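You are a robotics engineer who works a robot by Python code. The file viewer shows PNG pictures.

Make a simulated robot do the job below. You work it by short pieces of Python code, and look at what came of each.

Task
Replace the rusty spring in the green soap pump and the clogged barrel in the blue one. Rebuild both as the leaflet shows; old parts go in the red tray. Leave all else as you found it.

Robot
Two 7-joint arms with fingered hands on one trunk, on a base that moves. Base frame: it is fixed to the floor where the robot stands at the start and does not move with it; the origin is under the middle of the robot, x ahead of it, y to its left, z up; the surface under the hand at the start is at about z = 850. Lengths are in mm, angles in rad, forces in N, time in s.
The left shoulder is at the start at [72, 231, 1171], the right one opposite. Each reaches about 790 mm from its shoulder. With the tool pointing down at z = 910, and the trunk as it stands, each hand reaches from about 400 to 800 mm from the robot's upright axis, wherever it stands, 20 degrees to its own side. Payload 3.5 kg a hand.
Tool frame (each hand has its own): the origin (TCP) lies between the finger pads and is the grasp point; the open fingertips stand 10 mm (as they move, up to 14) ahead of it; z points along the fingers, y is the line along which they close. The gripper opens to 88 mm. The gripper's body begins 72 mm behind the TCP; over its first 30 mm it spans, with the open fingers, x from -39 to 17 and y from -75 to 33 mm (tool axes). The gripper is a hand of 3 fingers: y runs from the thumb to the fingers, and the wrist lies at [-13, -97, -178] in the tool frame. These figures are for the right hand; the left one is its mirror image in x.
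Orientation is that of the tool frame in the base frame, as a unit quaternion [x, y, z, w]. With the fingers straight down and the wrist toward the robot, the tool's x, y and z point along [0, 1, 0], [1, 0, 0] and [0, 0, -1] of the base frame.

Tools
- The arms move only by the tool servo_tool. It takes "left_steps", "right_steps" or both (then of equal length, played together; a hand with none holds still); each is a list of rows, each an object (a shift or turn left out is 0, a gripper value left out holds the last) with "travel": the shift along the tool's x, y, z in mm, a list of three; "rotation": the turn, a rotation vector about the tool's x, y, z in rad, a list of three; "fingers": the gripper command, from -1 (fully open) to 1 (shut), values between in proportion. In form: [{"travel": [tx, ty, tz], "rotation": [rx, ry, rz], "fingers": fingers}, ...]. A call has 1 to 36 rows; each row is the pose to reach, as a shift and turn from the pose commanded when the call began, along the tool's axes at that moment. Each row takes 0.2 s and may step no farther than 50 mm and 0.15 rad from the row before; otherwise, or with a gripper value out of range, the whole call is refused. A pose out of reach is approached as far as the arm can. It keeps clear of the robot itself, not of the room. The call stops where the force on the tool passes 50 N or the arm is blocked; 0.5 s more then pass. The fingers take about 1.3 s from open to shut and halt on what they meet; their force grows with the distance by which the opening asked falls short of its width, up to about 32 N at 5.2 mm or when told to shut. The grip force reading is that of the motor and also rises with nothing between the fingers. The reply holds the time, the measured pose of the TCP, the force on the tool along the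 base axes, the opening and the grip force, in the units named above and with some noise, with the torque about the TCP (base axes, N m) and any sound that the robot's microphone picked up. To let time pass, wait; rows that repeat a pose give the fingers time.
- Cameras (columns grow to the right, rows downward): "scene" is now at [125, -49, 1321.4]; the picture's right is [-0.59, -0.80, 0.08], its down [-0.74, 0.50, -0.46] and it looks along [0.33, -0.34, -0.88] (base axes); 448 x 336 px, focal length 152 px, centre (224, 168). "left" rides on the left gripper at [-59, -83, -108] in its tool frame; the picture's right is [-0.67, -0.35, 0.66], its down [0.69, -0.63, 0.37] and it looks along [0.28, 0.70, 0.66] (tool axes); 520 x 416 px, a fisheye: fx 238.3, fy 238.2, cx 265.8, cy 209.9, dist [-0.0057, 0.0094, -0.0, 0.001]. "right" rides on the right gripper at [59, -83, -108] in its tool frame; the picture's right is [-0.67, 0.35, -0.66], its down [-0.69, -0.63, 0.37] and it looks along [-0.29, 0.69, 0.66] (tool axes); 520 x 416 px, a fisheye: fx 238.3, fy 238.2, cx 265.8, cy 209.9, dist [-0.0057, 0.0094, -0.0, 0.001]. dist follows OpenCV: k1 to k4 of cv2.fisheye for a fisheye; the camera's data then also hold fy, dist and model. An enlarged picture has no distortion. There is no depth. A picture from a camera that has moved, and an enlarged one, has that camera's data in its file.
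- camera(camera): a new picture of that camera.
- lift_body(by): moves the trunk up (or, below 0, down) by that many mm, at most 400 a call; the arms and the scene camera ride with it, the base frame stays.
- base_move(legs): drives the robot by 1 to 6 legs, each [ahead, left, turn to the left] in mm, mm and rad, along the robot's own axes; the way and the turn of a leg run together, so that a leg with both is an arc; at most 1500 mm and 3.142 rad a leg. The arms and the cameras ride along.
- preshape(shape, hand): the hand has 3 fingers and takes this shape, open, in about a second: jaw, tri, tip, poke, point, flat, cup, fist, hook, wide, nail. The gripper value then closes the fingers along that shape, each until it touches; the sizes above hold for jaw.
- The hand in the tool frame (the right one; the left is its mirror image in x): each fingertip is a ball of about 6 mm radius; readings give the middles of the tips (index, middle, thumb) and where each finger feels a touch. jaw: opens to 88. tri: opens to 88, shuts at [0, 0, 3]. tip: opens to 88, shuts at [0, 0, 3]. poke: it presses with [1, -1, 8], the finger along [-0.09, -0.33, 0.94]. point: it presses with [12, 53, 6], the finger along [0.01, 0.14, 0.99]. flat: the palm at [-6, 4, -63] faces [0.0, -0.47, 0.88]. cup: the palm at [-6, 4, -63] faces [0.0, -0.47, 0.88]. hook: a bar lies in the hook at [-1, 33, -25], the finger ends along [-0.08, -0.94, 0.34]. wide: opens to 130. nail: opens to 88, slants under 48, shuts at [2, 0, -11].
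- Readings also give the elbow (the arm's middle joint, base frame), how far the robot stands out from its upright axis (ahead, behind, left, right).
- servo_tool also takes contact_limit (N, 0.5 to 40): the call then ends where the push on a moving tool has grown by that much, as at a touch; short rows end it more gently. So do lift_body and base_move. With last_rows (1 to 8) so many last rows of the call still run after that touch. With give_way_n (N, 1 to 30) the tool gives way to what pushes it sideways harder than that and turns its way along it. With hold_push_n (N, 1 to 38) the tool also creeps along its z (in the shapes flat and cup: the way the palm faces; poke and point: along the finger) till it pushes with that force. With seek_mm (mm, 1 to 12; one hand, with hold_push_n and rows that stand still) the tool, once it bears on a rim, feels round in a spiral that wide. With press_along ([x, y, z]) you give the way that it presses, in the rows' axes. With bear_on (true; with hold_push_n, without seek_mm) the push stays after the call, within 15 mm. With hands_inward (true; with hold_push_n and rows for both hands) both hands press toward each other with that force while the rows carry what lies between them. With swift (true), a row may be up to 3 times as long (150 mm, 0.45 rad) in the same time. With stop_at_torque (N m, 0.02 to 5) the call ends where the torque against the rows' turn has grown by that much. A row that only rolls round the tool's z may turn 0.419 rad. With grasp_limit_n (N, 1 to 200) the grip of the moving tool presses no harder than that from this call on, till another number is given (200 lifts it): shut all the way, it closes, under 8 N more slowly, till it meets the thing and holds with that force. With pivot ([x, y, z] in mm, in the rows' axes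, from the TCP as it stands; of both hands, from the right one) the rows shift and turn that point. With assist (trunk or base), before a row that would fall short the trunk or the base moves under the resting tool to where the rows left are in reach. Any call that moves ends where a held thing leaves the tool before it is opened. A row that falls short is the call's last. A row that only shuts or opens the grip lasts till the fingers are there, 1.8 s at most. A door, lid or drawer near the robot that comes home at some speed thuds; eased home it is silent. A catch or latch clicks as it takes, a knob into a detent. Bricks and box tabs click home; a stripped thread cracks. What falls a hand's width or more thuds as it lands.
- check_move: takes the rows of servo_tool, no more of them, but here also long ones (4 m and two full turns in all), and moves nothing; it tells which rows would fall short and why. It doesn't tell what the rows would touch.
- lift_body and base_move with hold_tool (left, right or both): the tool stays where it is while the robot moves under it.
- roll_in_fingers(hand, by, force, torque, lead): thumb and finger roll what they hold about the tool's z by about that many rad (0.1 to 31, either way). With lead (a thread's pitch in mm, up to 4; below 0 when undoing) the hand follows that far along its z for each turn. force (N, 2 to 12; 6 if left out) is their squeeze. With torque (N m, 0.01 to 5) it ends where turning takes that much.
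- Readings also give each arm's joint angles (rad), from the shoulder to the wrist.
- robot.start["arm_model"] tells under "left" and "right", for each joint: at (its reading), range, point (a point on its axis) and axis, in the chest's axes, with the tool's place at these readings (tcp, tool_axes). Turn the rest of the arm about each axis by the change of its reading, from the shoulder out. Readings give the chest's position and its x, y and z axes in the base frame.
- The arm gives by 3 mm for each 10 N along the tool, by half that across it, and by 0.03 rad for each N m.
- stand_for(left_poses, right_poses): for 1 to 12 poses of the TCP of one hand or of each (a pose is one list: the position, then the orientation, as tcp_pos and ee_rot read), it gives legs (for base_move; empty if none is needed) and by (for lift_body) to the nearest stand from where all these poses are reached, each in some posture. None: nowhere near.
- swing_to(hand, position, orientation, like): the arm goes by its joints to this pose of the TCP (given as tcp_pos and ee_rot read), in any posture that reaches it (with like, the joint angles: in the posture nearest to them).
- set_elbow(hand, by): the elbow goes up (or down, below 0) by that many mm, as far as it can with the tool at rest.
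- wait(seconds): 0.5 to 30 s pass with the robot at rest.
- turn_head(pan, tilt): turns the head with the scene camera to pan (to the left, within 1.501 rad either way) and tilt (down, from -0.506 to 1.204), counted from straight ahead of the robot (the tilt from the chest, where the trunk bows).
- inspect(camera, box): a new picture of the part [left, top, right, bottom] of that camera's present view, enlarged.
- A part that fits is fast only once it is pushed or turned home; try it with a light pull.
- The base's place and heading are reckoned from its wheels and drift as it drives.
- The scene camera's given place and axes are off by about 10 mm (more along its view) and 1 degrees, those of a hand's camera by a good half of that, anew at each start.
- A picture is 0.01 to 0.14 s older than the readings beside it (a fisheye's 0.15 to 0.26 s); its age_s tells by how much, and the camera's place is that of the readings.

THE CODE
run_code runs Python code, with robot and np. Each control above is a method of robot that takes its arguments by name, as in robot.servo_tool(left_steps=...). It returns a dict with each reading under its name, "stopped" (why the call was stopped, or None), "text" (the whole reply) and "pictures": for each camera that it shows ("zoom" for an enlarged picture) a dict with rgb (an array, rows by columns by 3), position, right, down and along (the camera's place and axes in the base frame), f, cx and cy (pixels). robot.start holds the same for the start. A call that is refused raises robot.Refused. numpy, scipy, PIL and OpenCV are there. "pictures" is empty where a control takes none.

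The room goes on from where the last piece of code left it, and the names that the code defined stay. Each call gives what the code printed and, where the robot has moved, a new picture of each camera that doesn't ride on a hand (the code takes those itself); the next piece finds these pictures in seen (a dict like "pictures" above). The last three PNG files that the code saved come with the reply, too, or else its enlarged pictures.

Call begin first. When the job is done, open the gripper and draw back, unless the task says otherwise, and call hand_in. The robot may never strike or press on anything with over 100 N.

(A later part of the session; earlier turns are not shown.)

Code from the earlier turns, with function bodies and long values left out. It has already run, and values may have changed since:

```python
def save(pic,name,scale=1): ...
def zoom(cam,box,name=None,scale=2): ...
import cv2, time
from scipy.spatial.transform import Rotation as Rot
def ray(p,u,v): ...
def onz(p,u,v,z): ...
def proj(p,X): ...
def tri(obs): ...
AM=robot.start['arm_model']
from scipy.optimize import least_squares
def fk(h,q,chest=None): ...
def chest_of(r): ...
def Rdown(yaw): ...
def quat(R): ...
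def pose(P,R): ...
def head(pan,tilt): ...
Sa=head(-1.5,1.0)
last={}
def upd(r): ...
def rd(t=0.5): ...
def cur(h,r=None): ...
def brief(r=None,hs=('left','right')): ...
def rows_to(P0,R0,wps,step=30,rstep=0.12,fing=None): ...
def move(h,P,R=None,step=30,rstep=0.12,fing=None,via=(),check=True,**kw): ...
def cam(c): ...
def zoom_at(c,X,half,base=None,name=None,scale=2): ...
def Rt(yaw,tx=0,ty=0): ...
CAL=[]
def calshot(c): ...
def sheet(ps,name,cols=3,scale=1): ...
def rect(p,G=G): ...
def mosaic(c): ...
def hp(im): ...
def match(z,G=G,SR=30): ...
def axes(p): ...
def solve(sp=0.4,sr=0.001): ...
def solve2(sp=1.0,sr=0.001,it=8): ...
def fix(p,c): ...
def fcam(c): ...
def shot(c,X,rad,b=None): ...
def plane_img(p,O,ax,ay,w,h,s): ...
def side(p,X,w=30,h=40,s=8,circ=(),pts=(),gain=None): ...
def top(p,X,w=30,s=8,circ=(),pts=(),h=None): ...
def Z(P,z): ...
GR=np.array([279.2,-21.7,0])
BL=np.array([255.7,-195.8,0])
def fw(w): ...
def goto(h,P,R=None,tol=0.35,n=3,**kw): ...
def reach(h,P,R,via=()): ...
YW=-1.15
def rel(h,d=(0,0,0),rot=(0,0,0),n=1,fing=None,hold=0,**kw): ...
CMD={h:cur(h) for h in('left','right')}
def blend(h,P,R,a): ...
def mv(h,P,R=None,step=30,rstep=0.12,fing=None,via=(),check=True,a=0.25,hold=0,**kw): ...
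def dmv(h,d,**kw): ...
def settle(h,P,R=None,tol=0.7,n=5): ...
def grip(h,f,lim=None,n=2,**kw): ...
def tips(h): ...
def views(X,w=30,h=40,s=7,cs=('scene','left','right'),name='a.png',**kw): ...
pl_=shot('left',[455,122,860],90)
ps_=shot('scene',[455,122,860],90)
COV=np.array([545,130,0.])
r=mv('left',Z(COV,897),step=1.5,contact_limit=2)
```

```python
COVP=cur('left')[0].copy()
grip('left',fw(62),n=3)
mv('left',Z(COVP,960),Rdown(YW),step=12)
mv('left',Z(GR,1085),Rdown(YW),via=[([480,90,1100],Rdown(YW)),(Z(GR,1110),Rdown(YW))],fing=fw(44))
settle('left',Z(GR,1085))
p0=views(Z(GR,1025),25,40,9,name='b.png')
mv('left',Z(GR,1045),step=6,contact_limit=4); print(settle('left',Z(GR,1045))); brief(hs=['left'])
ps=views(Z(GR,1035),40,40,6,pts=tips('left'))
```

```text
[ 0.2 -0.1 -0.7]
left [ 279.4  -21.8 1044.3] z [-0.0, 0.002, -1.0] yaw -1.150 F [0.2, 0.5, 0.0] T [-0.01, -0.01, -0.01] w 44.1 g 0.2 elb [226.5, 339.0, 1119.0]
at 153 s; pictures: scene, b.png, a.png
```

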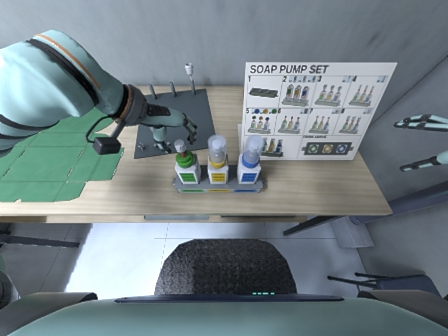

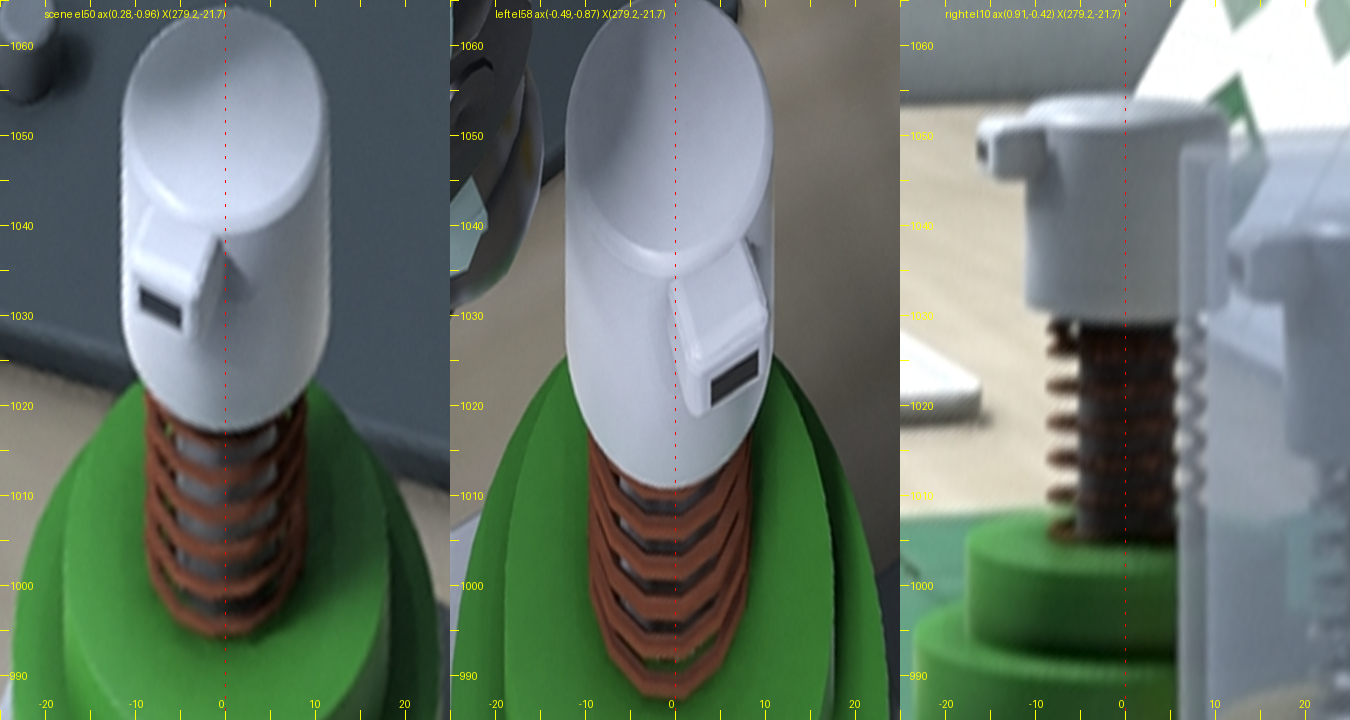

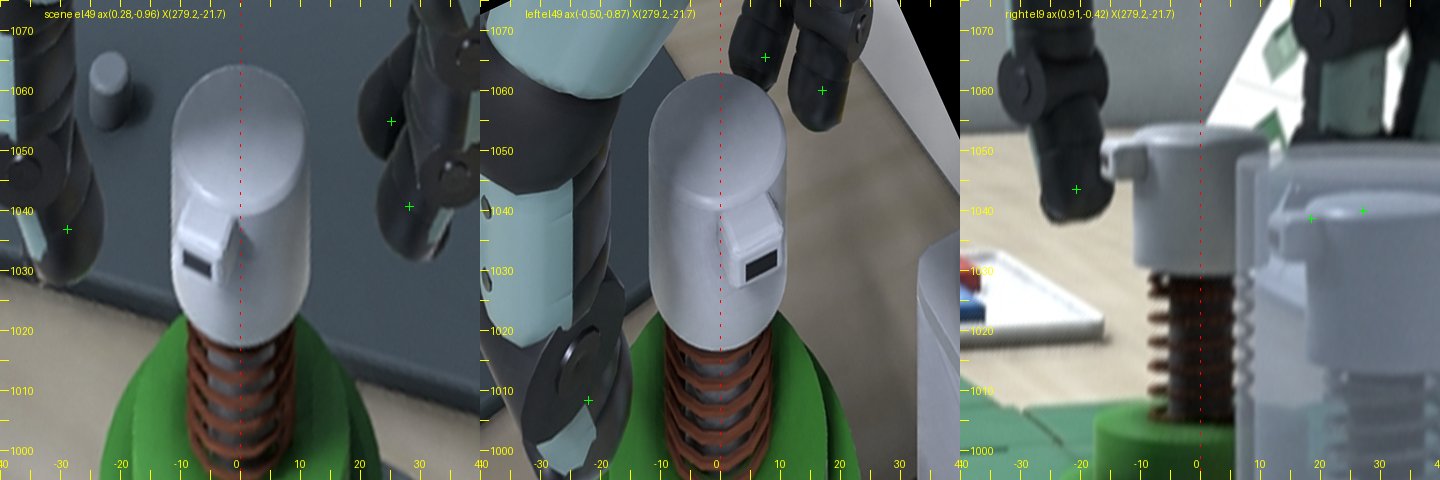

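```python
P,R=CMD['right']
for d in ([-30,130,20],[-20,130,0],[-30,100,0],[-40,80,0]):
    t=reach('right',P+d,R); print(d,t)
    if 'every' in t: mv('right',P+d,R); break
rd(); brief()
print(settle('left',Z(GR,1045)+[-0.9,-0.4,0]))
r=grip('left',1,lim=22); brief(hs=['left']); print(last['left_fingertips'])
for i in range(3):
    r=dmv('left',[0,0,1.5],a=0,check=False,hold=3); print(r['left_tcp_pos'],r['left_mean force'],r['left_grip_width'])
ps=views(Z(GR,1005),35,70,6,circ=[(Z(GR,1053),11),(Z(GR,996),23.5),(Z(GR,975),23.5)])
```

```text
[-30, 130, 20] right hand would fall short: row 2 (row 2: joint 1, 4 at its end (1 is at the shoulder); short by 57.0 mm and 0.0 rad; the last pose is in reach with the trunk moved by -150.0 mm; with assist the robot looks for a place from which the rows are in reach)
[-20, 130, 0] right hand would fall short: row 2 (row 2: joint 1, 4 at its end (1 is at the shoulder); short by 52.0 mm and 0.0 rad; the last pose is in reach with the trunk moved by 100.0 mm; with assist the robot looks for a place from which the rows are in reach)
[-30, 100, 0] right hand would fall short: row 2 (row 2: joint 1, 4 at its end (1 is at the shoulder); short by 27.0 mm and 0.0 rad; the last pose is in reach with the trunk moved by 50.0 mm; with assist the robot looks for a place from which the rows are in reach)
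[-40, 80, 0] right hand would fall short: row 1 (row 1: joint 1, 4 at its end (1 is at the shoulder); short by 12.0 mm and 0.0 rad; the last pose is in reach with the trunk moved by 50.0 mm; with assist the robot looks for a place from which the rows are in reach)
left [ 280.2  -20.2 1044.3] z [-0.0, 0.002, -1.0] yaw -1.150 F [0.2, -0.2, 0.1] T [-0.01, -0.02, -0.01] w 44.1 g 0.0 elb [226.5, 339.0, 1119.0]
right [ 197.9 -518.6 1059.2] z [0.49, 0.384, -0.783] yaw 0.084 F [-0.1, -0.2, -0.7] T [0.01, 0.0, 0.0] w 87.6 g 0.1 elb [78.5, -471.9, 1392.1]
[-0.2 -0.4 -0.6]
left [ 278.   -22.4 1044.4] z [-0.002, 0.002, -1.0] yaw -1.150 F [-0.6, 0.3, -0.5] T [0.02, 0.0, 0.01] w 12.9 g 15.9 elb [228.9, 338.7, 1120.7]
  > left_touch: [[-5.2, 8.4, 3.1], [7.5, 8.9, 2.9], [1.3, -11.0, 2.3]]
[[-5.9, 10.5, 3.4], [8.8, 12.9, 3.4], [0.1, -15.3, 2.6]]
[276.7, -20.5, 1046.5] [-0.17, -0.4, -0.07] 12.4
[276.3, -22.5, 1049.0] [-0.15, -0.18, -0.13] 12.0
[278.1, -23.0, 1049.4] [-0.2, -0.37, -0.34] 11.7
at 164 s; pictures: scene, a.png
```

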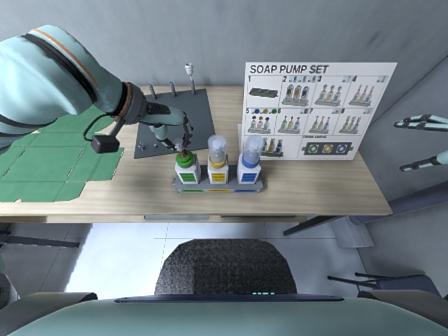

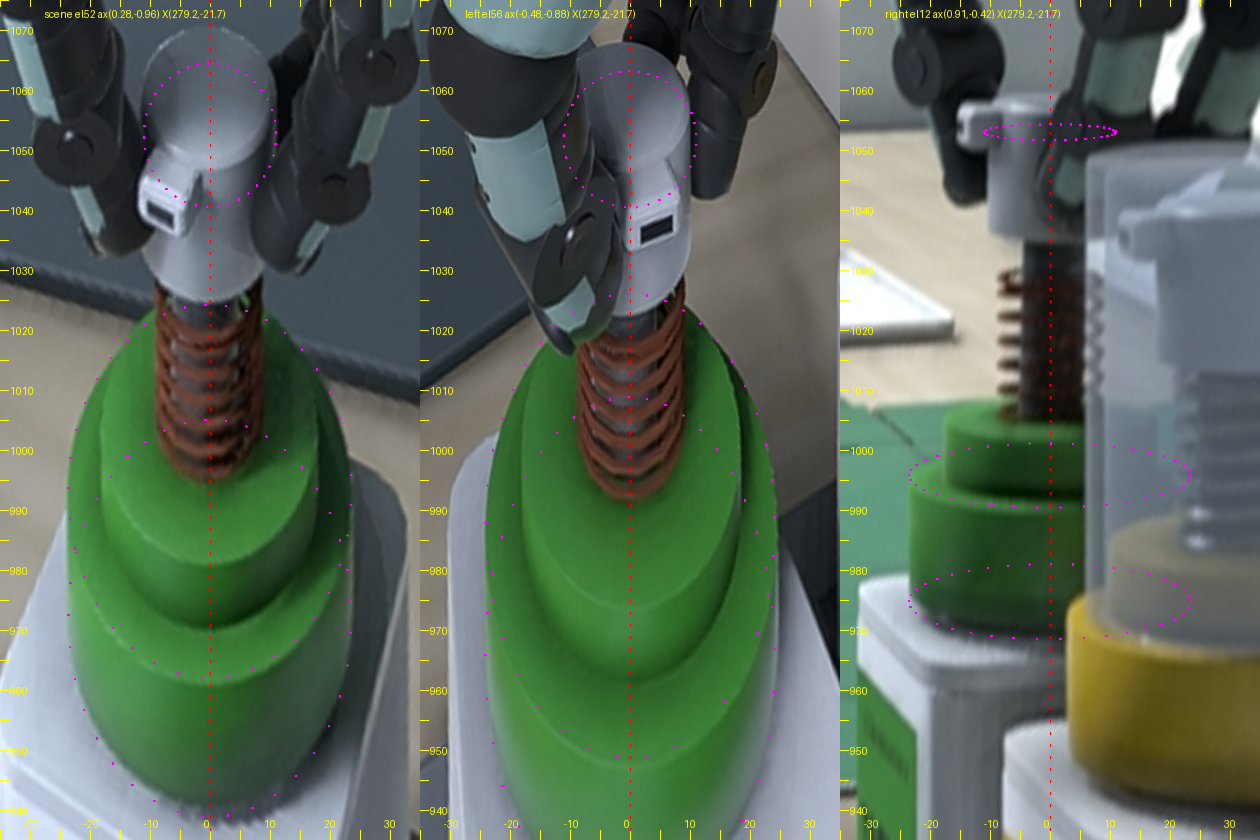

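```python
r=grip('left',1,lim=12); brief(hs=['left']); print(last['left_fingertips'])
for i in range(3):
    r=dmv('left',[0,0,4],step=2,a=0,check=False,hold=2,contact_limit=4); print(r['left_tcp_pos'],r.get('left_mean force'),r['left_grip_width'])
    if r['stopped']: break
ps=views(Z(GR,1030),30,45,7,circ=[(Z(GR,1032),5.5)])
```

```text
left [ 278.1  -23.  1049.4] z [-0.002, 0.002, -1.0] yaw -1.150 F [0.1, -0.5, 0.3] T [-0.03, -0.01, -0.01] w 12.7 g 8.7 elb [229.8, 336.9, 1126.7]
  > left_touch: [[-3.9, 8.0, 3.3], [7.8, 8.2, 3.3], [1.6, -11.4, 2.6]]
[[-4.3, 12.1, 3.9], [8.9, 11.6, 2.7], [-1.0, -15.5, 2.7]]
[278.0, -23.2, 1052.6] [-0.11, -0.41, 0.04] 14.1
[277.5, -24.0, 1058.0] [0.08, 0.01, -0.12] 14.1
[277.9, -23.2, 1060.9] [0.25, -0.1, -0.18] 14.1
at 168 s; pictures: scene, a.png
```

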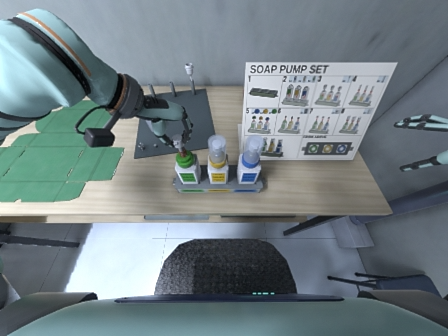

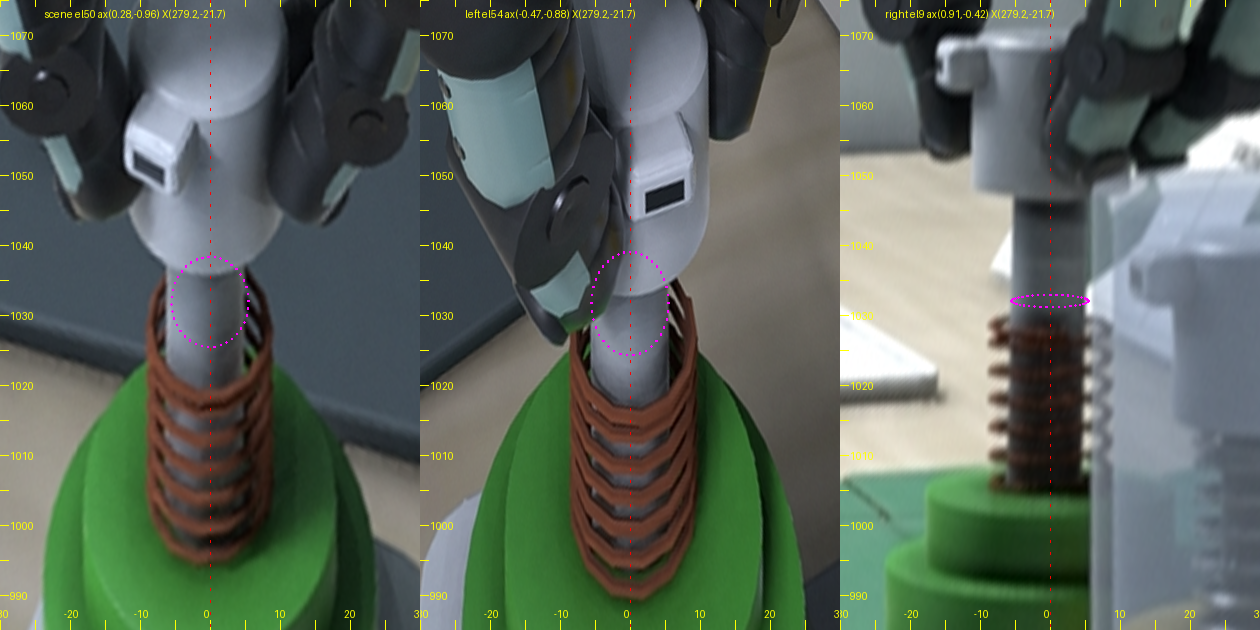

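```python
for i in range(2):
    r=dmv('left',[0,0,4],step=2,a=0,check=False,hold=2,contact_limit=4); print(r['left_tcp_pos'],r.get('left_mean force'),r['left_grip_width'])
    if r['stopped']: break
ps=views(Z(GR,1040),30,45,7,circ=[(Z(GR,1032),5.5)])
```

```text
[278.5, -22.8, 1065.5] [0.34, -0.32, -1.16] 14.1
[278.4, -22.2, 1069.3] [0.28, 0.24, -0.82] 13.1
at 170 s; pictures: scene, a.png
```

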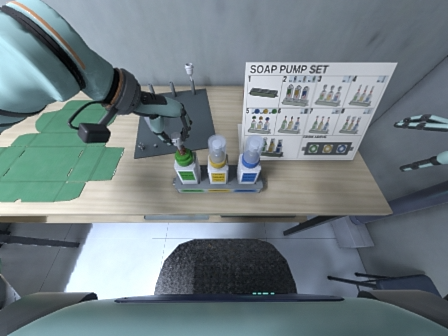

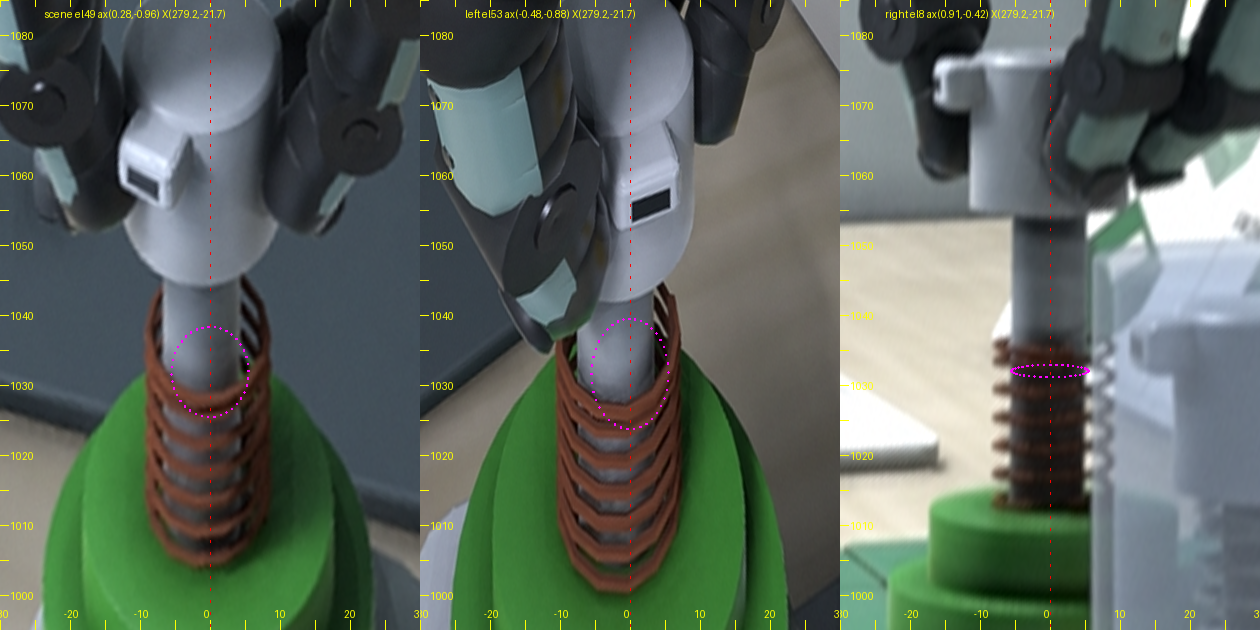

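```python
r=mv('left',[278.3,-22.3,1046],step=2,a=0,check=False,hold=2,contact_limit=4); brief(hs=['left'])
grip('left',fw(44),n=3)
mv('left',Z(GR,1100),step=10); rd()
ps=views(Z(GR,1010),35,60,6,circ=[(Z(GR,1053),11),(Z(GR,996),23.5),(Z(GR,975),23.5)])
p=shot('scene',Z(GR,915),80); q=shot('right',Z(BL,915),80)
sheet([side(p,Z(GR,915)+[-27,3.6,0],60,70,5),side(q,Z(BL,915),60,70,5)],'b.png',2)
```

```text
left [ 278.1  -23.2 1044.9] z [-0.002, 0.002, -1.0] yaw -1.150 F [-0.8, 0.3, -0.5] T [0.01, -0.01, -0.01] w 13.1 g 8.5 elb [227.1, 339.9, 1125.8]
  > left_touch: [[-4.5, 8.8, 3.1], [8.1, 7.7, 4.0], [0.8, -12.6, 2.9]]
at 177 s; pictures: scene, a.png, b.png
```

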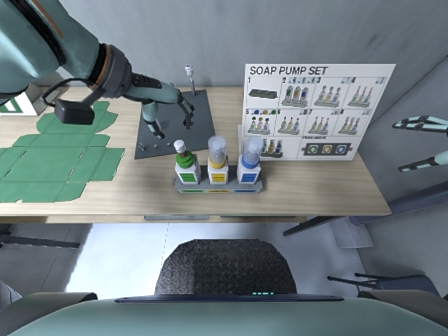

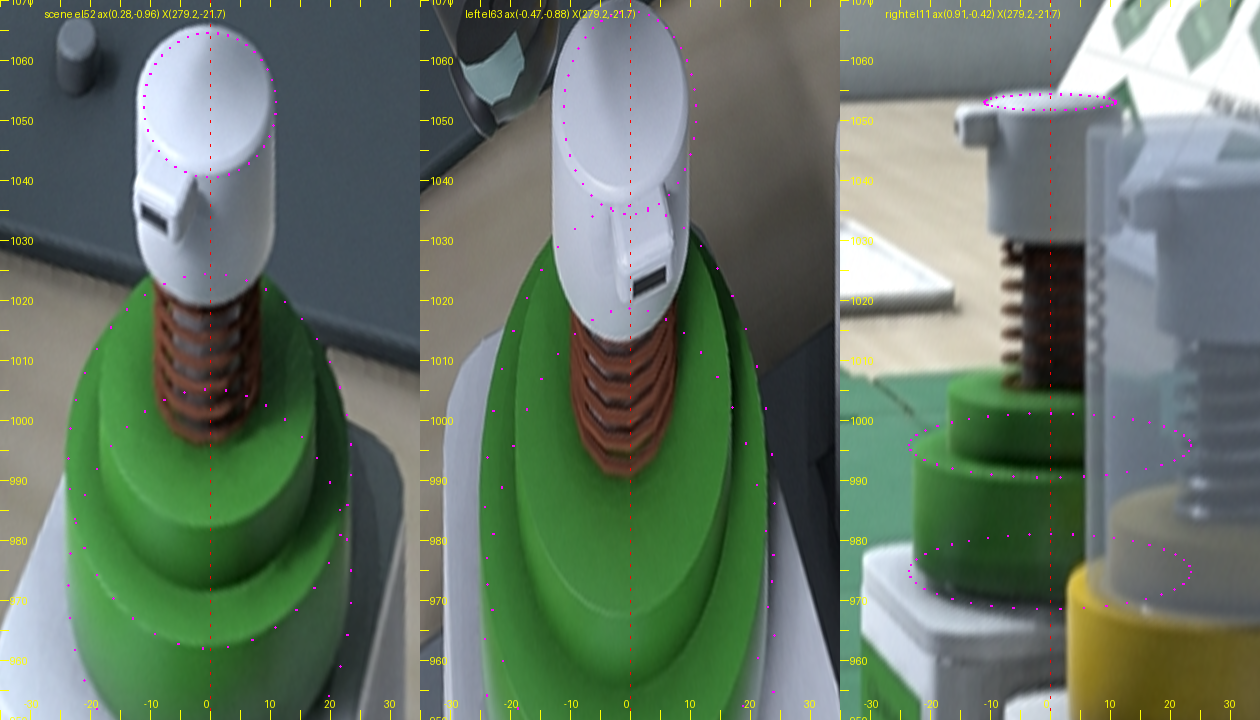

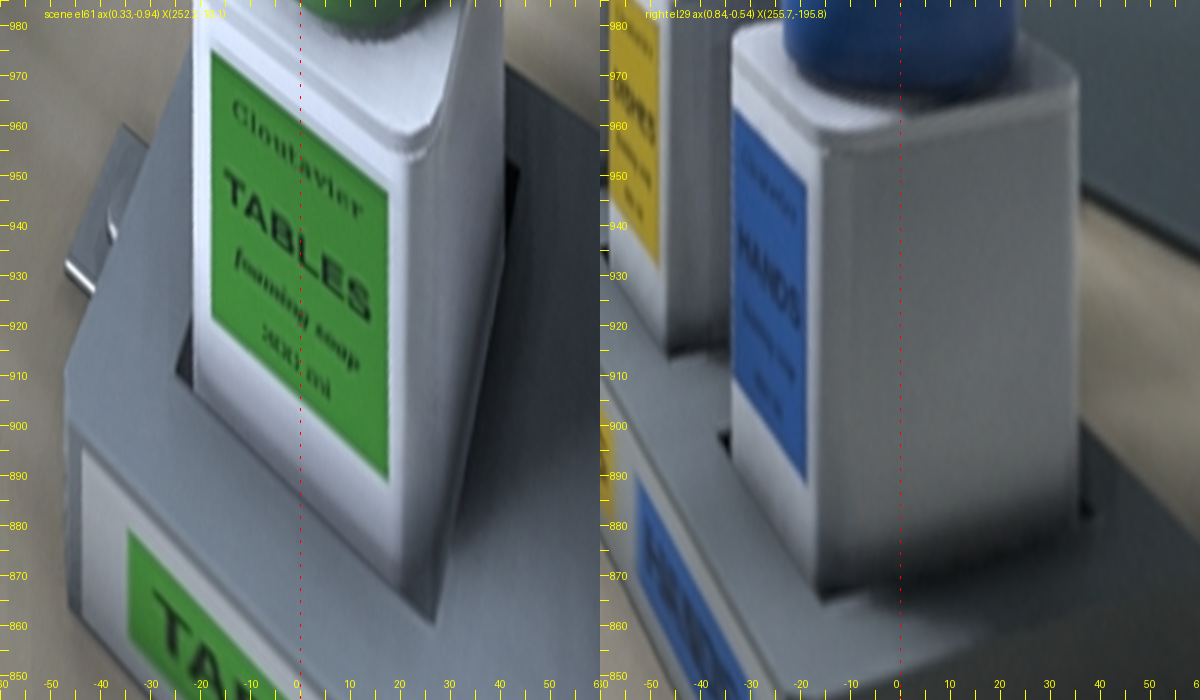

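```python
RK=-0.134
RH=Rt(RK,0,-1.1); PH=Z(GR,942)
pre=PH-95*RH[:,2]
print(pre)
print(reach('left',pre,RH,via=[([330,120,1090],Rt(-0.7,0,-0.3))]))
print(reach('left',PH,RH,via=[([330,120,1090],Rt(-0.7,0,-0.3)),(pre,RH)]))
for yaw in (0.9,1.1,1.3):
    print(yaw,reach('right',Z(GR,1045),Rdown(yaw),via=[([260,-450,1130],Rdown(0.6)),([280,-250,1130],Rdown(yaw)),(Z(GR,1120),Rdown(yaw))]))
```

```text
[290.51  62.21 985.09]
every row is in reach
every row is in reach
0.9 right hand would fall short: row 5, 6, 7, 8, 9, 10 (row 5: the arm would meet the robot's body; short by 45.0 mm and 0.07 rad; another posture of the arm reaches the last pose; with assist the robot looks for a place from which the rows are in reach)
1.1 right hand would fall short: row 5, 6, 7, 8, 9, 10 (row 5: the arm would meet the robot's body; short by 33.0 mm and 0.087 rad; another posture of the arm reaches the last pose; with assist the robot looks for a place from which the rows are in reach)
1.3 right hand would fall short: row 5, 6, 7, 8, 9, 10 (row 5: the arm would meet the robot's body; short by 28.0 mm and 0.105 rad; another posture of the arm reaches the last pose; with assist the robot looks for a place from which the rows are in reach)
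at 177 s; pictures: scene
```

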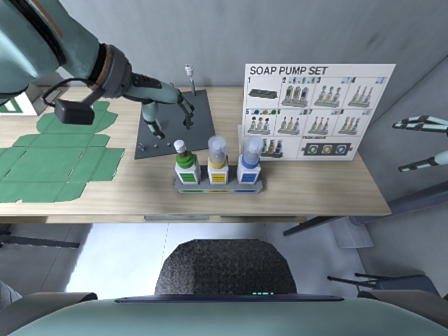

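```python
def ik(h,P,R,q0,w=1e-2,chest=None):
    chest=chest or chest_of(last); rg=np.array(AM[h]['range']); q0=np.clip(q0,rg[:,0]+1e-3,rg[:,1]-1e-3)
    def f(q):
        p,T,_=fk(h,q,chest); return np.r_[(p-P)/10,Rot.from_matrix(T.T@R).as_rotvec()*30,w*(q-q0)]
    s=least_squares(f,q0,bounds=(rg[:,0],rg[:,1])); return s.x,np.linalg.norm(s.fun[:6]),fk(h,s.x,chest)[2]
qL=np.array([1.096,1.105,-0.564,2.382,1.918,-1.602,0.89])
qR=qL*np.array([1,1,-1,1,-1,-1,-1])
print(fk('left',qL)[0],fk('right',qR)[0]); print(fk('left',qL)[1]); print(fk('right',qR)[1])
for P,R in [(Z(GR,1045),Rdown(1.1)),([240,-430,1170],Rdown(0.9))]:
    q,e,pts=ik('right',np.array(P,float),R,qR); print(q,e,pts[3])
mv('right',[240,-450,1170],Rdown(0.9)); rd(); brief(hs=['right']); print(last['right_joint angles'])
r=upd(robot.set_elbow(hand='right',by=-150)); brief(hs=['right']); print(last['right_joint angles'])
```

```text
[368.24 108.18 -60.07] [ 237.68 -175.53  291.57]
[[ 0.85  0.51  0.14]
 [ 0.52 -0.86 -0.  ]
 [ 0.12  0.08 -0.99]]
[[ 0.28  0.96  0.04]
 [-0.33  0.06  0.94]
 [ 0.9  -0.27  0.33]]
[ 1.62  0.54 -1.06  1.95 -2.24  1.42 -3.  ] 1.3459353890518214e-05 [ 229.75 -395.28 1167.62]
[ 2.97  1.71 -2.54  2.42 -1.7   0.87 -3.  ] 14.607824579734103 [ -57.83 -581.68 1324.45]
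right [ 239.  -450.2 1167.8] z [0.0, 0.0, -1.0] yaw 0.896 F [0.6, -1.0, -0.2] T [0.03, 0.0, -0.04] w 87.6 g 0.0 elb [119.2, -259.7, 1413.2]
[2.686, 0.223, 2.157, 1.962, 0.478, 2.131, 0.068]
right [ 238.7 -448.2 1169.3] z [0.0, 0.0, -1.0] yaw 0.896 F [0.3, -0.1, 0.8] T [-0.01, 0.0, 0.01] w 87.6 g 0.0 elb [126.4, -257.9, 1404.1]
[2.658, 0.204, 2.128, 1.963, 0.464, 2.189, 0.021]
at 181 s; pictures: scene
```

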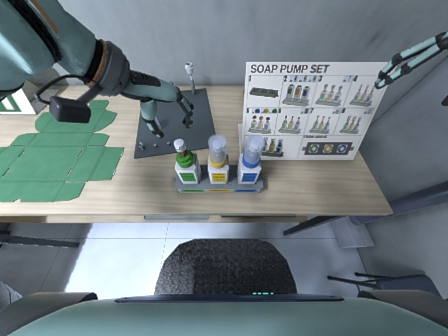

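```python
print(fk('right',qL)[0]); print(fk('right',qL)[1])
qn=np.array(last['right_joint angles'])
for P,R in [(Z(GR,1045),Rdown(1.1)),([240,-450,1170],Rdown(0.9)),([280,-300,1200],Rdown(0.9)),([300,-450,1220],Rdown(0.6))]:
    q,e,pts=ik('right',np.array(P,float),R,qL); print(P,q,e,pts[3])
ch=chest_of(last)
q,e,pts=ik('right',np.array([280,-300,1200.]),Rdown(0.9),qL)
for s in np.linspace(0,1,9):
    P,T,pts=fk('right',qn+(q-qn)*s,ch); print('%.2f'%s,P,pts[3],pts[5],T[:,2])
```

```text
[ 368.07 -106.07  -60.01]
[[-0.85  0.51  0.14]
 [ 0.52  0.86  0.  ]
 [-0.12  0.07 -0.99]]
[ 279.2  -21.7 1045. ] [ 1.48  0.43 -0.88  1.95  1.72 -1.67  0.99] 4.896047891415112e-06 [ 230.94 -379.52 1114.53]
[240, -450, 1170] [ 0.75  1.46  0.17  1.9   2.71 -2.05  0.42] 1.0018642539613898e-05 [  -6.1  -618.81 1155.43]
[280, -300, 1200] [ 1.43  1.27 -0.45  1.98  2.49 -1.86  0.74] 5.758522984391019e-06 [  97.98 -573.01 1206.3 ]
[300, -450, 1220] [ 1.26  1.52 -0.33  1.73  2.54 -1.94  0.59] 6.783403206379448e-06 [  25.03 -604.98 1214.38]
0.00 [ 236.1  -448.45 1169.49] [ 126.19 -257.06 1404.26] [ 184.96 -532.47 1347.05] [ 0.  0. -1.]
0.12 [ 152.76 -621.   1165.7 ] [ 150.05 -309.59 1389.21] [ 105.07 -592.   1360.85] [-0.14 -0.45 -0.88]
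0.25 [  -6.79 -738.51 1234.73] [ 165.08 -359.61 1367.64] [  24.62 -609.47 1388.22] [-0.57 -0.67 -0.48]
0.38 [-173.   -727.38 1383.07] [ 171.62 -405.69 1341.89] [ -33.91 -586.79 1428.76] [-0.91 -0.39  0.1 ]
0.50 [-233.66 -577.76 1553.12] [ 170.52 -447.27 1313.87] [ -52.13 -534.91 1473.03] [-0.8   0.26  0.54]
0.62 [-132.91 -371.9  1642.92] [ 162.5  -484.42 1285.  ] [ -22.14 -471.19 1504.82] [-0.24  0.84  0.49]
0.75 [  65.91 -227.87 1583.29] [ 147.88 -517.58 1256.48] [  49.74 -414.99 1506.33] [ 0.31  0.95 -0.06]
0.88 [ 231.59 -211.07 1401.96] [ 126.48 -547.11 1229.63] [ 143.37 -382.75 1464.75] [ 0.4   0.57 -0.72]
1.00 [ 280. -300. 1200.] [  97.98 -573.01 1206.3 ] [ 229.66 -383.82 1377.89] [ 0.  0. -1.]
at 181 s; pictures: none, as the robot has not moved
```

```python
CMD['right']=cur('right')
mv('right',[240,-430,1250],Rdown(0.8)); rd(); brief(hs=['right'])
qn=np.array(last['right_joint angles']); ch=chest_of(last)
Pt=np.array([260,-380,1250.]); Rt_=Rdown(0.8)
q,e,pts=ik('right',Pt,Rt_,np.array([1.6,1.27,-0.2,1.98,-0.65,1.86,-2.3])); print(q,e,pts[3])
for s in np.linspace(0,1,7):
    P,T,pts=fk('right',qn+(q-qn)*s,ch); print('%.2f'%s,P,pts[3],pts[5],T[:,2])
try:
    r=upd(robot.swing_to(hand='right',position=Pt.tolist(),orientation=quat(Rt_),like=q.tolist())); rd(); CMD['right']=cur('right'); brief(); print(last['right_joint angles'])
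except robot.Refused as e: print('refused',e)
```

```text
right [ 240.4 -429.6 1250.5] z [-0.005, -0.002, -1.0] yaw 0.804 F [-0.1, -0.7, -0.3] T [0.0, 0.01, -0.01] w 87.6 g 0.0 elb [93.3, -233.5, 1423.1]
[ 2.41  1.7  -1.58  2.28 -1.57  1.24 -3.  ] 12.471110671764082 [ -28.46 -582.37 1312.45]
0.00 [ 238.09 -427.56 1253.19] [  93.11 -231.87 1423.69] [ 180.04 -505.67 1431.33] [ 0. -0. -1.]
0.17 [  14.35 -574.08 1259.1 ] [  85.59 -310.57 1441.39] [ -19.87 -577.31 1459.15] [-0.17 -0.35 -0.92]
0.33 [-213.94 -503.93 1269.4 ] [  69.59 -379.41 1441.77] [-182.41 -514.73 1469.62] [-0.48 -0.29 -0.83]
0.50 [-274.25 -302.01 1309.69] [  51.51 -438.12 1428.65] [-223.41 -380.8  1489.71] [-0.58  0.02 -0.81]
0.67 [-131.71 -147.92 1351.13] [  32.84 -490.94 1403.26] [-130.88 -278.52 1506.51] [-0.38  0.33 -0.86]
0.83 [  97.3 -158.5 1329.8] [   8.78 -540.34 1364.55] [  27.48 -277.33 1478.82] [-0.03  0.33 -0.94]
1.00 [ 249.44 -303.51 1211.72] [ -28.46 -582.37 1312.45] [ 149.39 -366.04 1376.91] [ 0.13  0.02 -0.99]
refused it found no way there; nothing moved
at 182 s; pictures: scene
```

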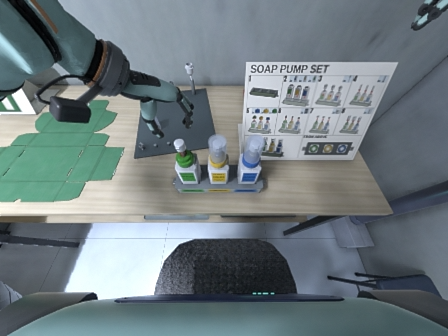

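```python
rng=np.random.default_rng(0)
def allik(h,P,R,n=120):
    rg=np.array(AM[h]['range']); out=[]
    for i in range(n):
        q,e,pts=ik(h,np.array(P,float),R,rng.uniform(rg[:,0],rg[:,1]),w=1e-3)
        if e<0.02 and not any(np.abs(q-o[0]).max()<0.3 for o in out): out.append((q,pts[3]))
    return sorted(out,key=lambda o:(o[0][5]>0,o[0][2]))
t0=time.time()
print(last['right_joint angles'])
for P,R in [([240,-430,1250],Rdown(0.8)),(Z(GR,1045),Rdown(1.1))]:
    print(P)
    for q,el in allik('right',P,R,60): print('  ',q,el.round())
print(time.time()-t0)
```

```text
[2.784, 0.152, 2.051, 1.834, 0.332, 2.342, 0.206]
[240, -430, 1250]
   [ 2.76  1.81 -2.04  1.83  2.82 -1.65  0.14] [ -62. -591. 1300.]
   [ 1.73  1.8  -0.89  1.83  2.83 -1.78  0.29] [ -42. -601. 1272.]
   [ 1.35  1.7  -0.41  1.8   2.82 -1.91  0.43] [ -20. -606. 1248.]
   [ 0.35  2.57 -0.1   1.73 -2.83 -1.37 -0.54] [-104. -487. 1400.]
   [ 1.18  1.39  0.02  1.79  2.86 -2.37  0.86] [  46. -600. 1191.]
   [-0.62  2.05  1.38  1.68  2.86 -1.7   0.17] [ -58. -586. 1290.]
   [ 2.97  0.3   2.27  1.83 -1.45 -1.97 -1.31] [  42. -259. 1458.]
   [ 2.91  1.8  -2.21  1.83 -1.29  1.63  2.29] [ -66. -588. 1305.]
   [ 2.46  1.82 -1.7   1.84 -1.34  1.68  2.31] [ -57. -594. 1292.]
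   [ 2.13  1.82 -1.34  1.84 -1.36  1.72  2.32] [ -51. -597. 1284.]
   [ 0.35  2.57 -0.1   1.73 -0.47  1.37  1.83] [-104. -487. 1400.]
   [ 1.18  1.41 -0.    1.79 -2.01  2.33  2.25] [  41. -602. 1195.]
   [ 1.21  1.19  0.16  1.8  -2.59  2.86  1.9 ] [  91. -580. 1165.]
   [-0.36  2.06  1.08  1.69 -1.25  1.67  2.26] [ -63. -583. 1297.]
   [ 2.6   0.08  1.85  1.84  0.09  2.79 -0.23] [ 137. -228. 1386.]
   [2.78 0.16 2.06 1.83 0.35 2.32 0.22] [  94. -235. 1424.]
   [2.97 0.3  2.27 1.83 0.4  1.97 0.54] [  42. -259. 1458.]
[ 279.2  -21.7 1045. ]
   [ 2.7   0.45 -2.24  1.96 -2.86 -0.14 -0.79] [ 116. -279. 1418.]
   [ 2.65  0.49 -2.19  1.96  2.86 -0.14 -0.27] [ 125. -293. 1412.]
   [ 1.81  0.63 -1.26  1.97  1.73 -1.16  0.92] [ 224. -400. 1225.]
   [ 1.41  0.38 -0.82  1.95  1.72 -1.78  1.  ] [ 228. -370. 1093.]
   [ 1.26  0.19 -0.63  1.95  1.73 -2.11  1.05] [ 214. -330. 1037.]
   [ 1.06 -0.18 -0.37  1.93  1.82 -2.75  1.21] [ 167. -241.  978.]
   [ 2.85  0.29 -2.42  1.95  1.15  0.34  1.36] [  82. -227. 1429.]
   [ 2.74  0.41 -2.29  1.96  0.63  0.17  1.88] [ 107. -267. 1423.]
   [ 2.7   0.44 -2.25  1.96  0.29  0.14  2.2 ] [ 115. -277. 1419.]
   [ 2.67  0.47 -2.21  1.96 -0.08  0.14  2.55] [ 121. -286. 1415.]
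   [ 2.54  0.56 -2.06  1.96 -1.12  0.25 -2.85] [ 145. -320. 1395.]
   [ 2.31  0.65 -1.81  1.97 -1.57  0.54 -2.67] [ 178. -362. 1351.]
   [ 1.68  0.58 -1.12  1.97 -2.17  1.34 -2.95] [ 230. -398. 1185.]
   [ 1.39  0.35 -0.79  1.95 -2.58  1.83  3.  ] [ 227. -365. 1084.]
   [ 1.04 -0.23 -0.34  1.93  2.41  2.86  1.81] [ 159. -229.  974.]
178.29413890838623
at 182 s; pictures: none, as the robot has not moved
```

```python
def tryswing(h,P,R,q0):
    q,e,pts=ik(h,np.array(P,float),R,np.array(q0,float),w=3e-3)
    if e>0.05: print('no ik',P); return False
    try:
        r=upd(robot.swing_to(hand=h,position=[float(x) for x in P],orientation=quat(R),like=q.tolist()))
        print(r['text'][:300]); rd(); CMD[h]=cur(h); brief(); print(q,last[h+'_joint angles']); return True
    except robot.Refused as ex: print('refused',P,q,ex); return False
for P,R,q0 in [([270,-330,1230],Rdown(0.9),[1.43,1.27,-0.45,1.98,2.49,-1.86,0.74]),([240,-430,1250],Rdown(0.8),[1.18,1.41,0,1.79,-2.01,2.33,2.25]),([300,-430,1250],Rdown(0.5),[1.26,1.52,-0.33,1.73,2.54,-1.94,0.59])]:
    if tryswing('right',P,R,q0): break
```

```text
refused [270, -330, 1230] [ 1.46  1.35 -0.42  1.91  2.62 -1.93  0.69] it found no way there; nothing moved
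refused [240, -430, 1250] [ 1.18  1.41 -0.    1.79 -2.01  2.33  2.25] it found no way there; nothing moved
refused [300, -430, 1250] [ 1.43  1.49 -0.43  1.73  2.53 -2.01  0.79] it found no way there; nothing moved
at 182 s; pictures: scene
```

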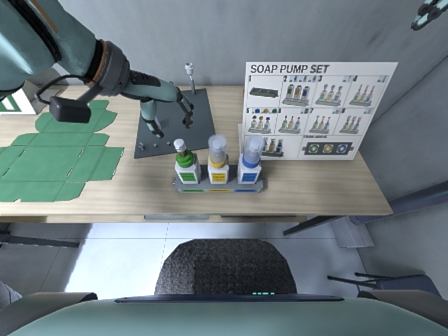

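```python
b=CAL[9]['base']
print('floor/wall',[onz(b,u/2,v/2,0).round() for u,v in [(520,540),(370,765),(420,690)]])
print('floor/wall2',[onz(Sa,u/2,v/2,0).round() for u,v in [(675,368),(780,385),(890,415)]])
print('pipe',tri([(CAL[9]['base'],210,347),(CAL[10]['base'],222,340)]), tri([(CAL[9]['base'],403,360),(CAL[10]['base'],400,335)]))
def fkv(h,Q,chest):
    m=AM[h]; n=len(Q); R=np.tile(np.eye(3),(n,1,1)); t=np.zeros((n,3)); pts=[]
    for i in range(7):
        a=np.array(m['axis'][i]); a=a/np.linalg.norm(a); p=np.array(m['point'][i])
        pts.append(R@p+t); Ri=Rot.from_rotvec(a*(Q[:,i:i+1]-m['at'][i])).as_matrix()
        t=t+np.einsum('nij,nj->ni',R,p-Ri@p); R=R@Ri
    P=R@np.array(m['tcp'])+t; T=R@np.array(m['tool_axes']).T; pts=np.stack(pts,1)
    c,A=chest; return P@A.T+c,A@T,pts@A.T+c
qn=np.array(last['right_joint angles']); ch=chest_of(last)
qT,e,_=ik('right',np.array([270,-330,1230.]),Rdown(0.9),np.array([1.43,1.27,-0.45,1.98,2.49,-1.86,0.74]),w=3e-3)
N=11; rg=np.array(AM['right']['range'])
Q0=np.linspace(qn,qT,N+2)
def cost(x):
    Q=np.vstack([qn,x.reshape(N,7),qT]); P,T,pts=fkv('right',Q,ch)
    camp=P+T@np.array([59,-83,-108.]); out=[np.diff(Q,axis=0).ravel()*3]
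    for X,lo,hi in [(P,[0,-640,1230],[380,-300,1750]),(camp,[0,-640,1230],[380,-280,1750]),(pts[:,5],[0,-640,1230],[380,-330,1750]),(pts[:,3],[-100,-620,1100],[300,-235,1700])]:
        out.append((np.maximum(lo-X,0)+np.maximum(X-hi,0)).ravel()/30)
    out.append(np.maximum(Q[:,3]-2.1,0)*5)
    return np.concatenate(out)
s=least_squares(cost,Q0[1:-1].ravel(),bounds=(np.tile(rg[:,0]+0.05,N),np.tile(rg[:,1]-0.05,N)),max_nfev=60)
QP=np.vstack([qn,s.x.reshape(N,7),qT]); P_,T_,pts=fkv('right',QP,ch)
for i in range(N+2): print(QP[i],P_[i].round(),'wr',pts[i,5].round(),'el',pts[i,3].round())
```

```text
floor/wall [array([  815., -1340.,     0.]), array([  -82., -1109.,     0.]), array([  185., -1173.,     0.])]
floor/wall2 [array([-1339.,  -932.,     0.]), array([-1978.,  -915.,     0.]), array([-2617.,  -816.,    -0.])]
pipe (array([  142.12, -1016.66,   290.27]), [6.7, 6.7]) (array([  149.31, -1066.9 ,  1083.95]), [18.3, 18.3])
[2.78 0.15 2.05 1.83 0.33 2.34 0.21] [ 238. -428. 1253.] wr [ 180. -506. 1431.] el [  93. -232. 1424.]
[2.68 0.13 1.78 1.78 0.51 1.99 0.25] [ 217. -533. 1280.] wr [ 148. -514. 1470.] el [ 115. -235. 1408.]
[2.57 0.11 1.51 1.73 0.69 1.65 0.29] [ 176. -615. 1355.] wr [ 124. -496. 1511.] el [ 135. -235. 1391.]
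[2.47 0.09 1.25 1.69 0.87 1.3  0.33] [ 126. -643. 1472.] wr [ 111. -456. 1549.] el [ 154. -234. 1371.]
[2.34 0.16 1.02 1.65 1.05 0.93 0.37] [  61. -642. 1575.] wr [ 103. -444. 1563.] el [ 176. -262. 1353.]
[2.19 0.31 0.85 1.64 1.24 0.56 0.41] [   8. -621. 1645.] wr [ 102. -463. 1558.] el [ 196. -315. 1331.]
[2.05 0.46 0.68 1.62 1.43 0.2  0.45] [  -1. -550. 1705.] wr [ 109. -472. 1553.] el [ 205. -368. 1304.]
[ 1.93  0.64  0.52  1.64  1.61 -0.16  0.49] [   8. -452. 1730.] wr [ 100. -476. 1550.] el [ 197. -423. 1285.]
[ 1.82  0.82  0.35  1.66  1.8  -0.53  0.52] [  73. -357. 1707.] wr [ 105. -473. 1544.] el [ 179. -473. 1266.]
[ 1.71  0.99  0.18  1.67  1.99 -0.89  0.56] [ 169. -300. 1632.] wr [ 122. -469. 1531.] el [ 150. -518. 1249.]
[ 1.6   1.17  0.01  1.7   2.18 -1.25  0.6 ] [ 257. -298. 1515.] wr [ 148. -469. 1510.] el [ 114. -554. 1237.]
[ 1.52  1.27 -0.2   1.79  2.39 -1.6   0.65] [ 289. -299. 1365.] wr [ 185. -440. 1468.] el [  93. -570. 1229.]
[ 1.46  1.35 -0.42  1.91  2.62 -1.93  0.69] [ 270. -330. 1230.] wr [ 220. -414. 1408.] el [  78. -581. 1222.]
at 182 s; pictures: none, as the robot has not moved
```

```python
def swingq(h,q):
    P,T,_=fk(h,q,chest_of(last))
    r=upd(robot.swing_to(hand=h,position=P.tolist(),orientation=quat(T),like=[float(x) for x in q])); CMD[h]=cur(h)
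    print(r['stopped'],r[h+'_tcp_pos'],r[h+'_joint angles'],r[h+'_ft_force'])
    return r
for i in (2,4,5,8,10,12):
    r=swingq('right',QP[i])
    if r['stopped'] or np.abs(np.array(r['right_joint angles'])-QP[i]).max()>0.6: print('off plan'); break
rd(); CMD['right']=cur('right'); brief()
```

```text
Traceback (most recent call last):
  File "code34", line 8, in <module>
    r=swingq('right',QP[i])
  File "code34", line 4, in swingq
    r=upd(robot.swing_to(hand=h,position=P.tolist(),orientation=quat(T),like=[float(x) for x in q])); CMD[h]=cur(h)
          ~~~~~~~~~~~~~~^^^^^^^^^^^^^^^^^^^^^^^^^^^^^^^^^^^^^^^^^^^^^^^^^^^^^^^^^^^^^^^^^^^^^^^^^^^
Refused: it found no way there; nothing moved
at 182 s; pictures: scene
```

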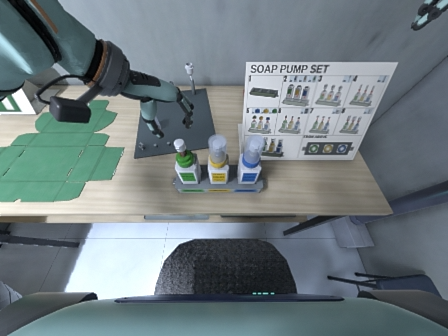

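```python
mv('right',[200,-580,1220],Rdown(0.7)); rd(); brief(hs=['right'])
qn=np.array(last['right_joint angles']); ch=chest_of(last); print(qn)
Q0=np.linspace(qn,qT,N+2)
def cost(x):
    Q=np.vstack([qn,x.reshape(N,7),qT]); P,T,pts=fkv('right',Q,ch)
    camp=P+T@np.array([59,-83,-108.]); out=[np.diff(Q,axis=0).ravel()*3]
    for X,lo,hi in [(P,[-50,-760,1210],[380,-300,1750]),(camp,[-50,-760,1210],[380,-280,1750]),(pts[:,5],[0,-700,1230],[380,-330,1750]),(pts[:,3],[-100,-620,1100],[300,-340,1700])]:
        out.append((np.maximum(lo-X,0)+np.maximum(X-hi,0)).ravel()/30)
    out.append(np.maximum(Q[:,3]-2.1,0)*5)
    return np.concatenate(out)
s=least_squares(cost,Q0[1:-1].ravel(),bounds=(np.tile(rg[:,0]+0.05,N),np.tile(rg[:,1]-0.05,N)),max_nfev=60)
QP=np.vstack([qn,s.x.reshape(N,7),qT]); P_,T_,pts=fkv('right',QP,ch)
for i in range(N+2): print(QP[i],P_[i].round(),'wr',pts[i,5].round(),'el',pts[i,3].round())
for i in (2,4,5,8,10,12):
    r=swingq('right',QP[i])
    if r['stopped'] or np.abs(np.array(r['right_joint angles'])-QP[i]).max()>0.6: print('off plan'); break
rd(); CMD['right']=cur('right'); brief()
```

```text
right [ 198.  -583.4 1219.1] z [-0.002, 0.001, -1.0] yaw 0.706 F [0.6, 0.6, 0.0] T [0.03, -0.03, 0.03] w 87.6 g 0.1 elb [100.2, -370.0, 1425.0]
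[2.65 0.58 1.95 1.6  0.28 2.27 0.1 ]
[2.65 0.58 1.95 1.6  0.28 2.27 0.1 ] [ 195. -581. 1222.] wr [ 129. -654. 1400.] el [ 101. -369. 1424.]
[2.53 0.56 1.71 1.61 0.45 1.93 0.15] [ 130. -670. 1221.] wr [  90. -658. 1419.] el [ 125. -373. 1405.]
[2.41 0.55 1.48 1.63 0.62 1.59 0.21] [  52. -737. 1270.] wr [  62. -643. 1449.] el [ 147. -376. 1384.]
[2.29 0.53 1.25 1.64 0.8  1.25 0.26] [ -18. -763. 1368.] wr [  52. -611. 1483.] el [ 167. -378. 1360.]
[2.15 0.56 1.07 1.61 1.   0.9  0.31] [ -50. -760. 1484.] wr [  63. -593. 1504.] el [ 182. -397. 1330.]
[2.02 0.62 0.89 1.59 1.2  0.54 0.35] [ -51. -708. 1600.] wr [  77. -573. 1518.] el [ 190. -420. 1302.]
[1.92 0.73 0.7  1.61 1.4  0.18 0.4 ] [ -50. -610. 1683.] wr [  69. -553. 1529.] el [ 183. -453. 1284.]
[ 1.84  0.85  0.52  1.64  1.6  -0.18  0.45] [  -9. -491. 1720.] wr [  67. -529. 1536.] el [ 168. -485. 1270.]
[ 1.75  0.97  0.35  1.67  1.79 -0.54  0.49] [  76. -383. 1700.] wr [  81. -503. 1536.] el [ 150. -514. 1257.]
[ 1.66  1.09  0.17  1.7   1.99 -0.89  0.54] [ 176. -314. 1620.] wr [ 108. -480. 1526.] el [ 128. -540. 1246.]
[ 1.58  1.22 -0.01  1.73  2.18 -1.25  0.59] [ 257. -298. 1500.] wr [ 143. -466. 1504.] el [ 103. -562. 1236.]
[ 1.52  1.29 -0.22  1.82  2.4  -1.6   0.64] [ 286. -300. 1356.] wr [ 183. -438. 1464.] el [  89. -573. 1229.]
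[ 1.46  1.35 -0.42  1.91  2.62 -1.93  0.69] [ 270. -331. 1230.] wr [ 219. -415. 1407.] el [  77. -582. 1221.]
None [51.4, -737.6, 1270.2] [2.377, 0.546, 1.445, 1.642, 0.641, 1.639, 0.159] [-0.1, 0.6, 0.2]
None [-50.6, -761.4, 1486.0] [2.229, 0.527, 1.129, 1.613, 0.918, 0.808, 0.372] [0.2, 0.8, 0.2]
None [-51.8, -707.2, 1602.0] [2.1, 0.567, 0.946, 1.592, 1.1, 0.447, 0.417] [-0.7, 0.3, -0.2]
None [73.9, -382.8, 1702.4] [1.754, 0.986, 0.332, 1.676, 1.782, -0.515, 0.508] [0.0, 0.0, -0.9]
None [255.3, -298.0, 1503.1] [1.604, 1.248, -0.044, 1.737, 2.194, -1.223, 0.592] [0.0, -1.1, 0.2]
None [269.6, -331.6, 1228.2] [1.527, 1.412, -0.524, 1.925, 2.63, -1.847, 0.632] [-0.1, 1.2, 0.5]
left [ 277.7  -23.4 1101.4] z [-0.002, 0.002, -1.0] yaw -1.150 F [0.1, 0.4, -0.2] T [-0.01, -0.01, -0.03] w 42.6 g 0.2 elb [239.9, 332.6, 1162.7]
right [ 269.6 -331.6 1228.4] z [-0.003, -0.001, -1.0] yaw 0.898 F [-0.7, -0.1, 0.2] T [0.01, -0.01, 0.01] w 87.7 g 0.1 elb [64.5, -585.9, 1234.0]
at 194 s; pictures: scene
```

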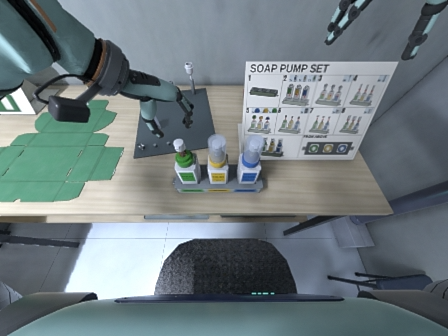

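```python
mv('left',pre,RH,via=[([300,60,1110],Rt(-0.95,0,-0.1)),([330,120,1080],Rt(-0.6,0,-0.5))],fing=-1,step=20,rstep=0.1); rd(); brief(hs=['left'])
save(fcam('left'),'b.png',2)
ps=views(Z(GR,990),50,80,4,circ=[(Z(GR,1053),11),(Z(GR,996),23.5),(Z(GR,975),23.5)])
```

```text
left [293.3  63.5 983.9] z [-0.117, -0.886, -0.449] yaw -0.132 F [0.5, 0.8, 0.4] T [0.04, 0.02, -0.01] w 82.4 g 0.0 elb [-0.6, 422.0, 1012.5]
at 199 s; pictures: scene, b.png, a.png
```

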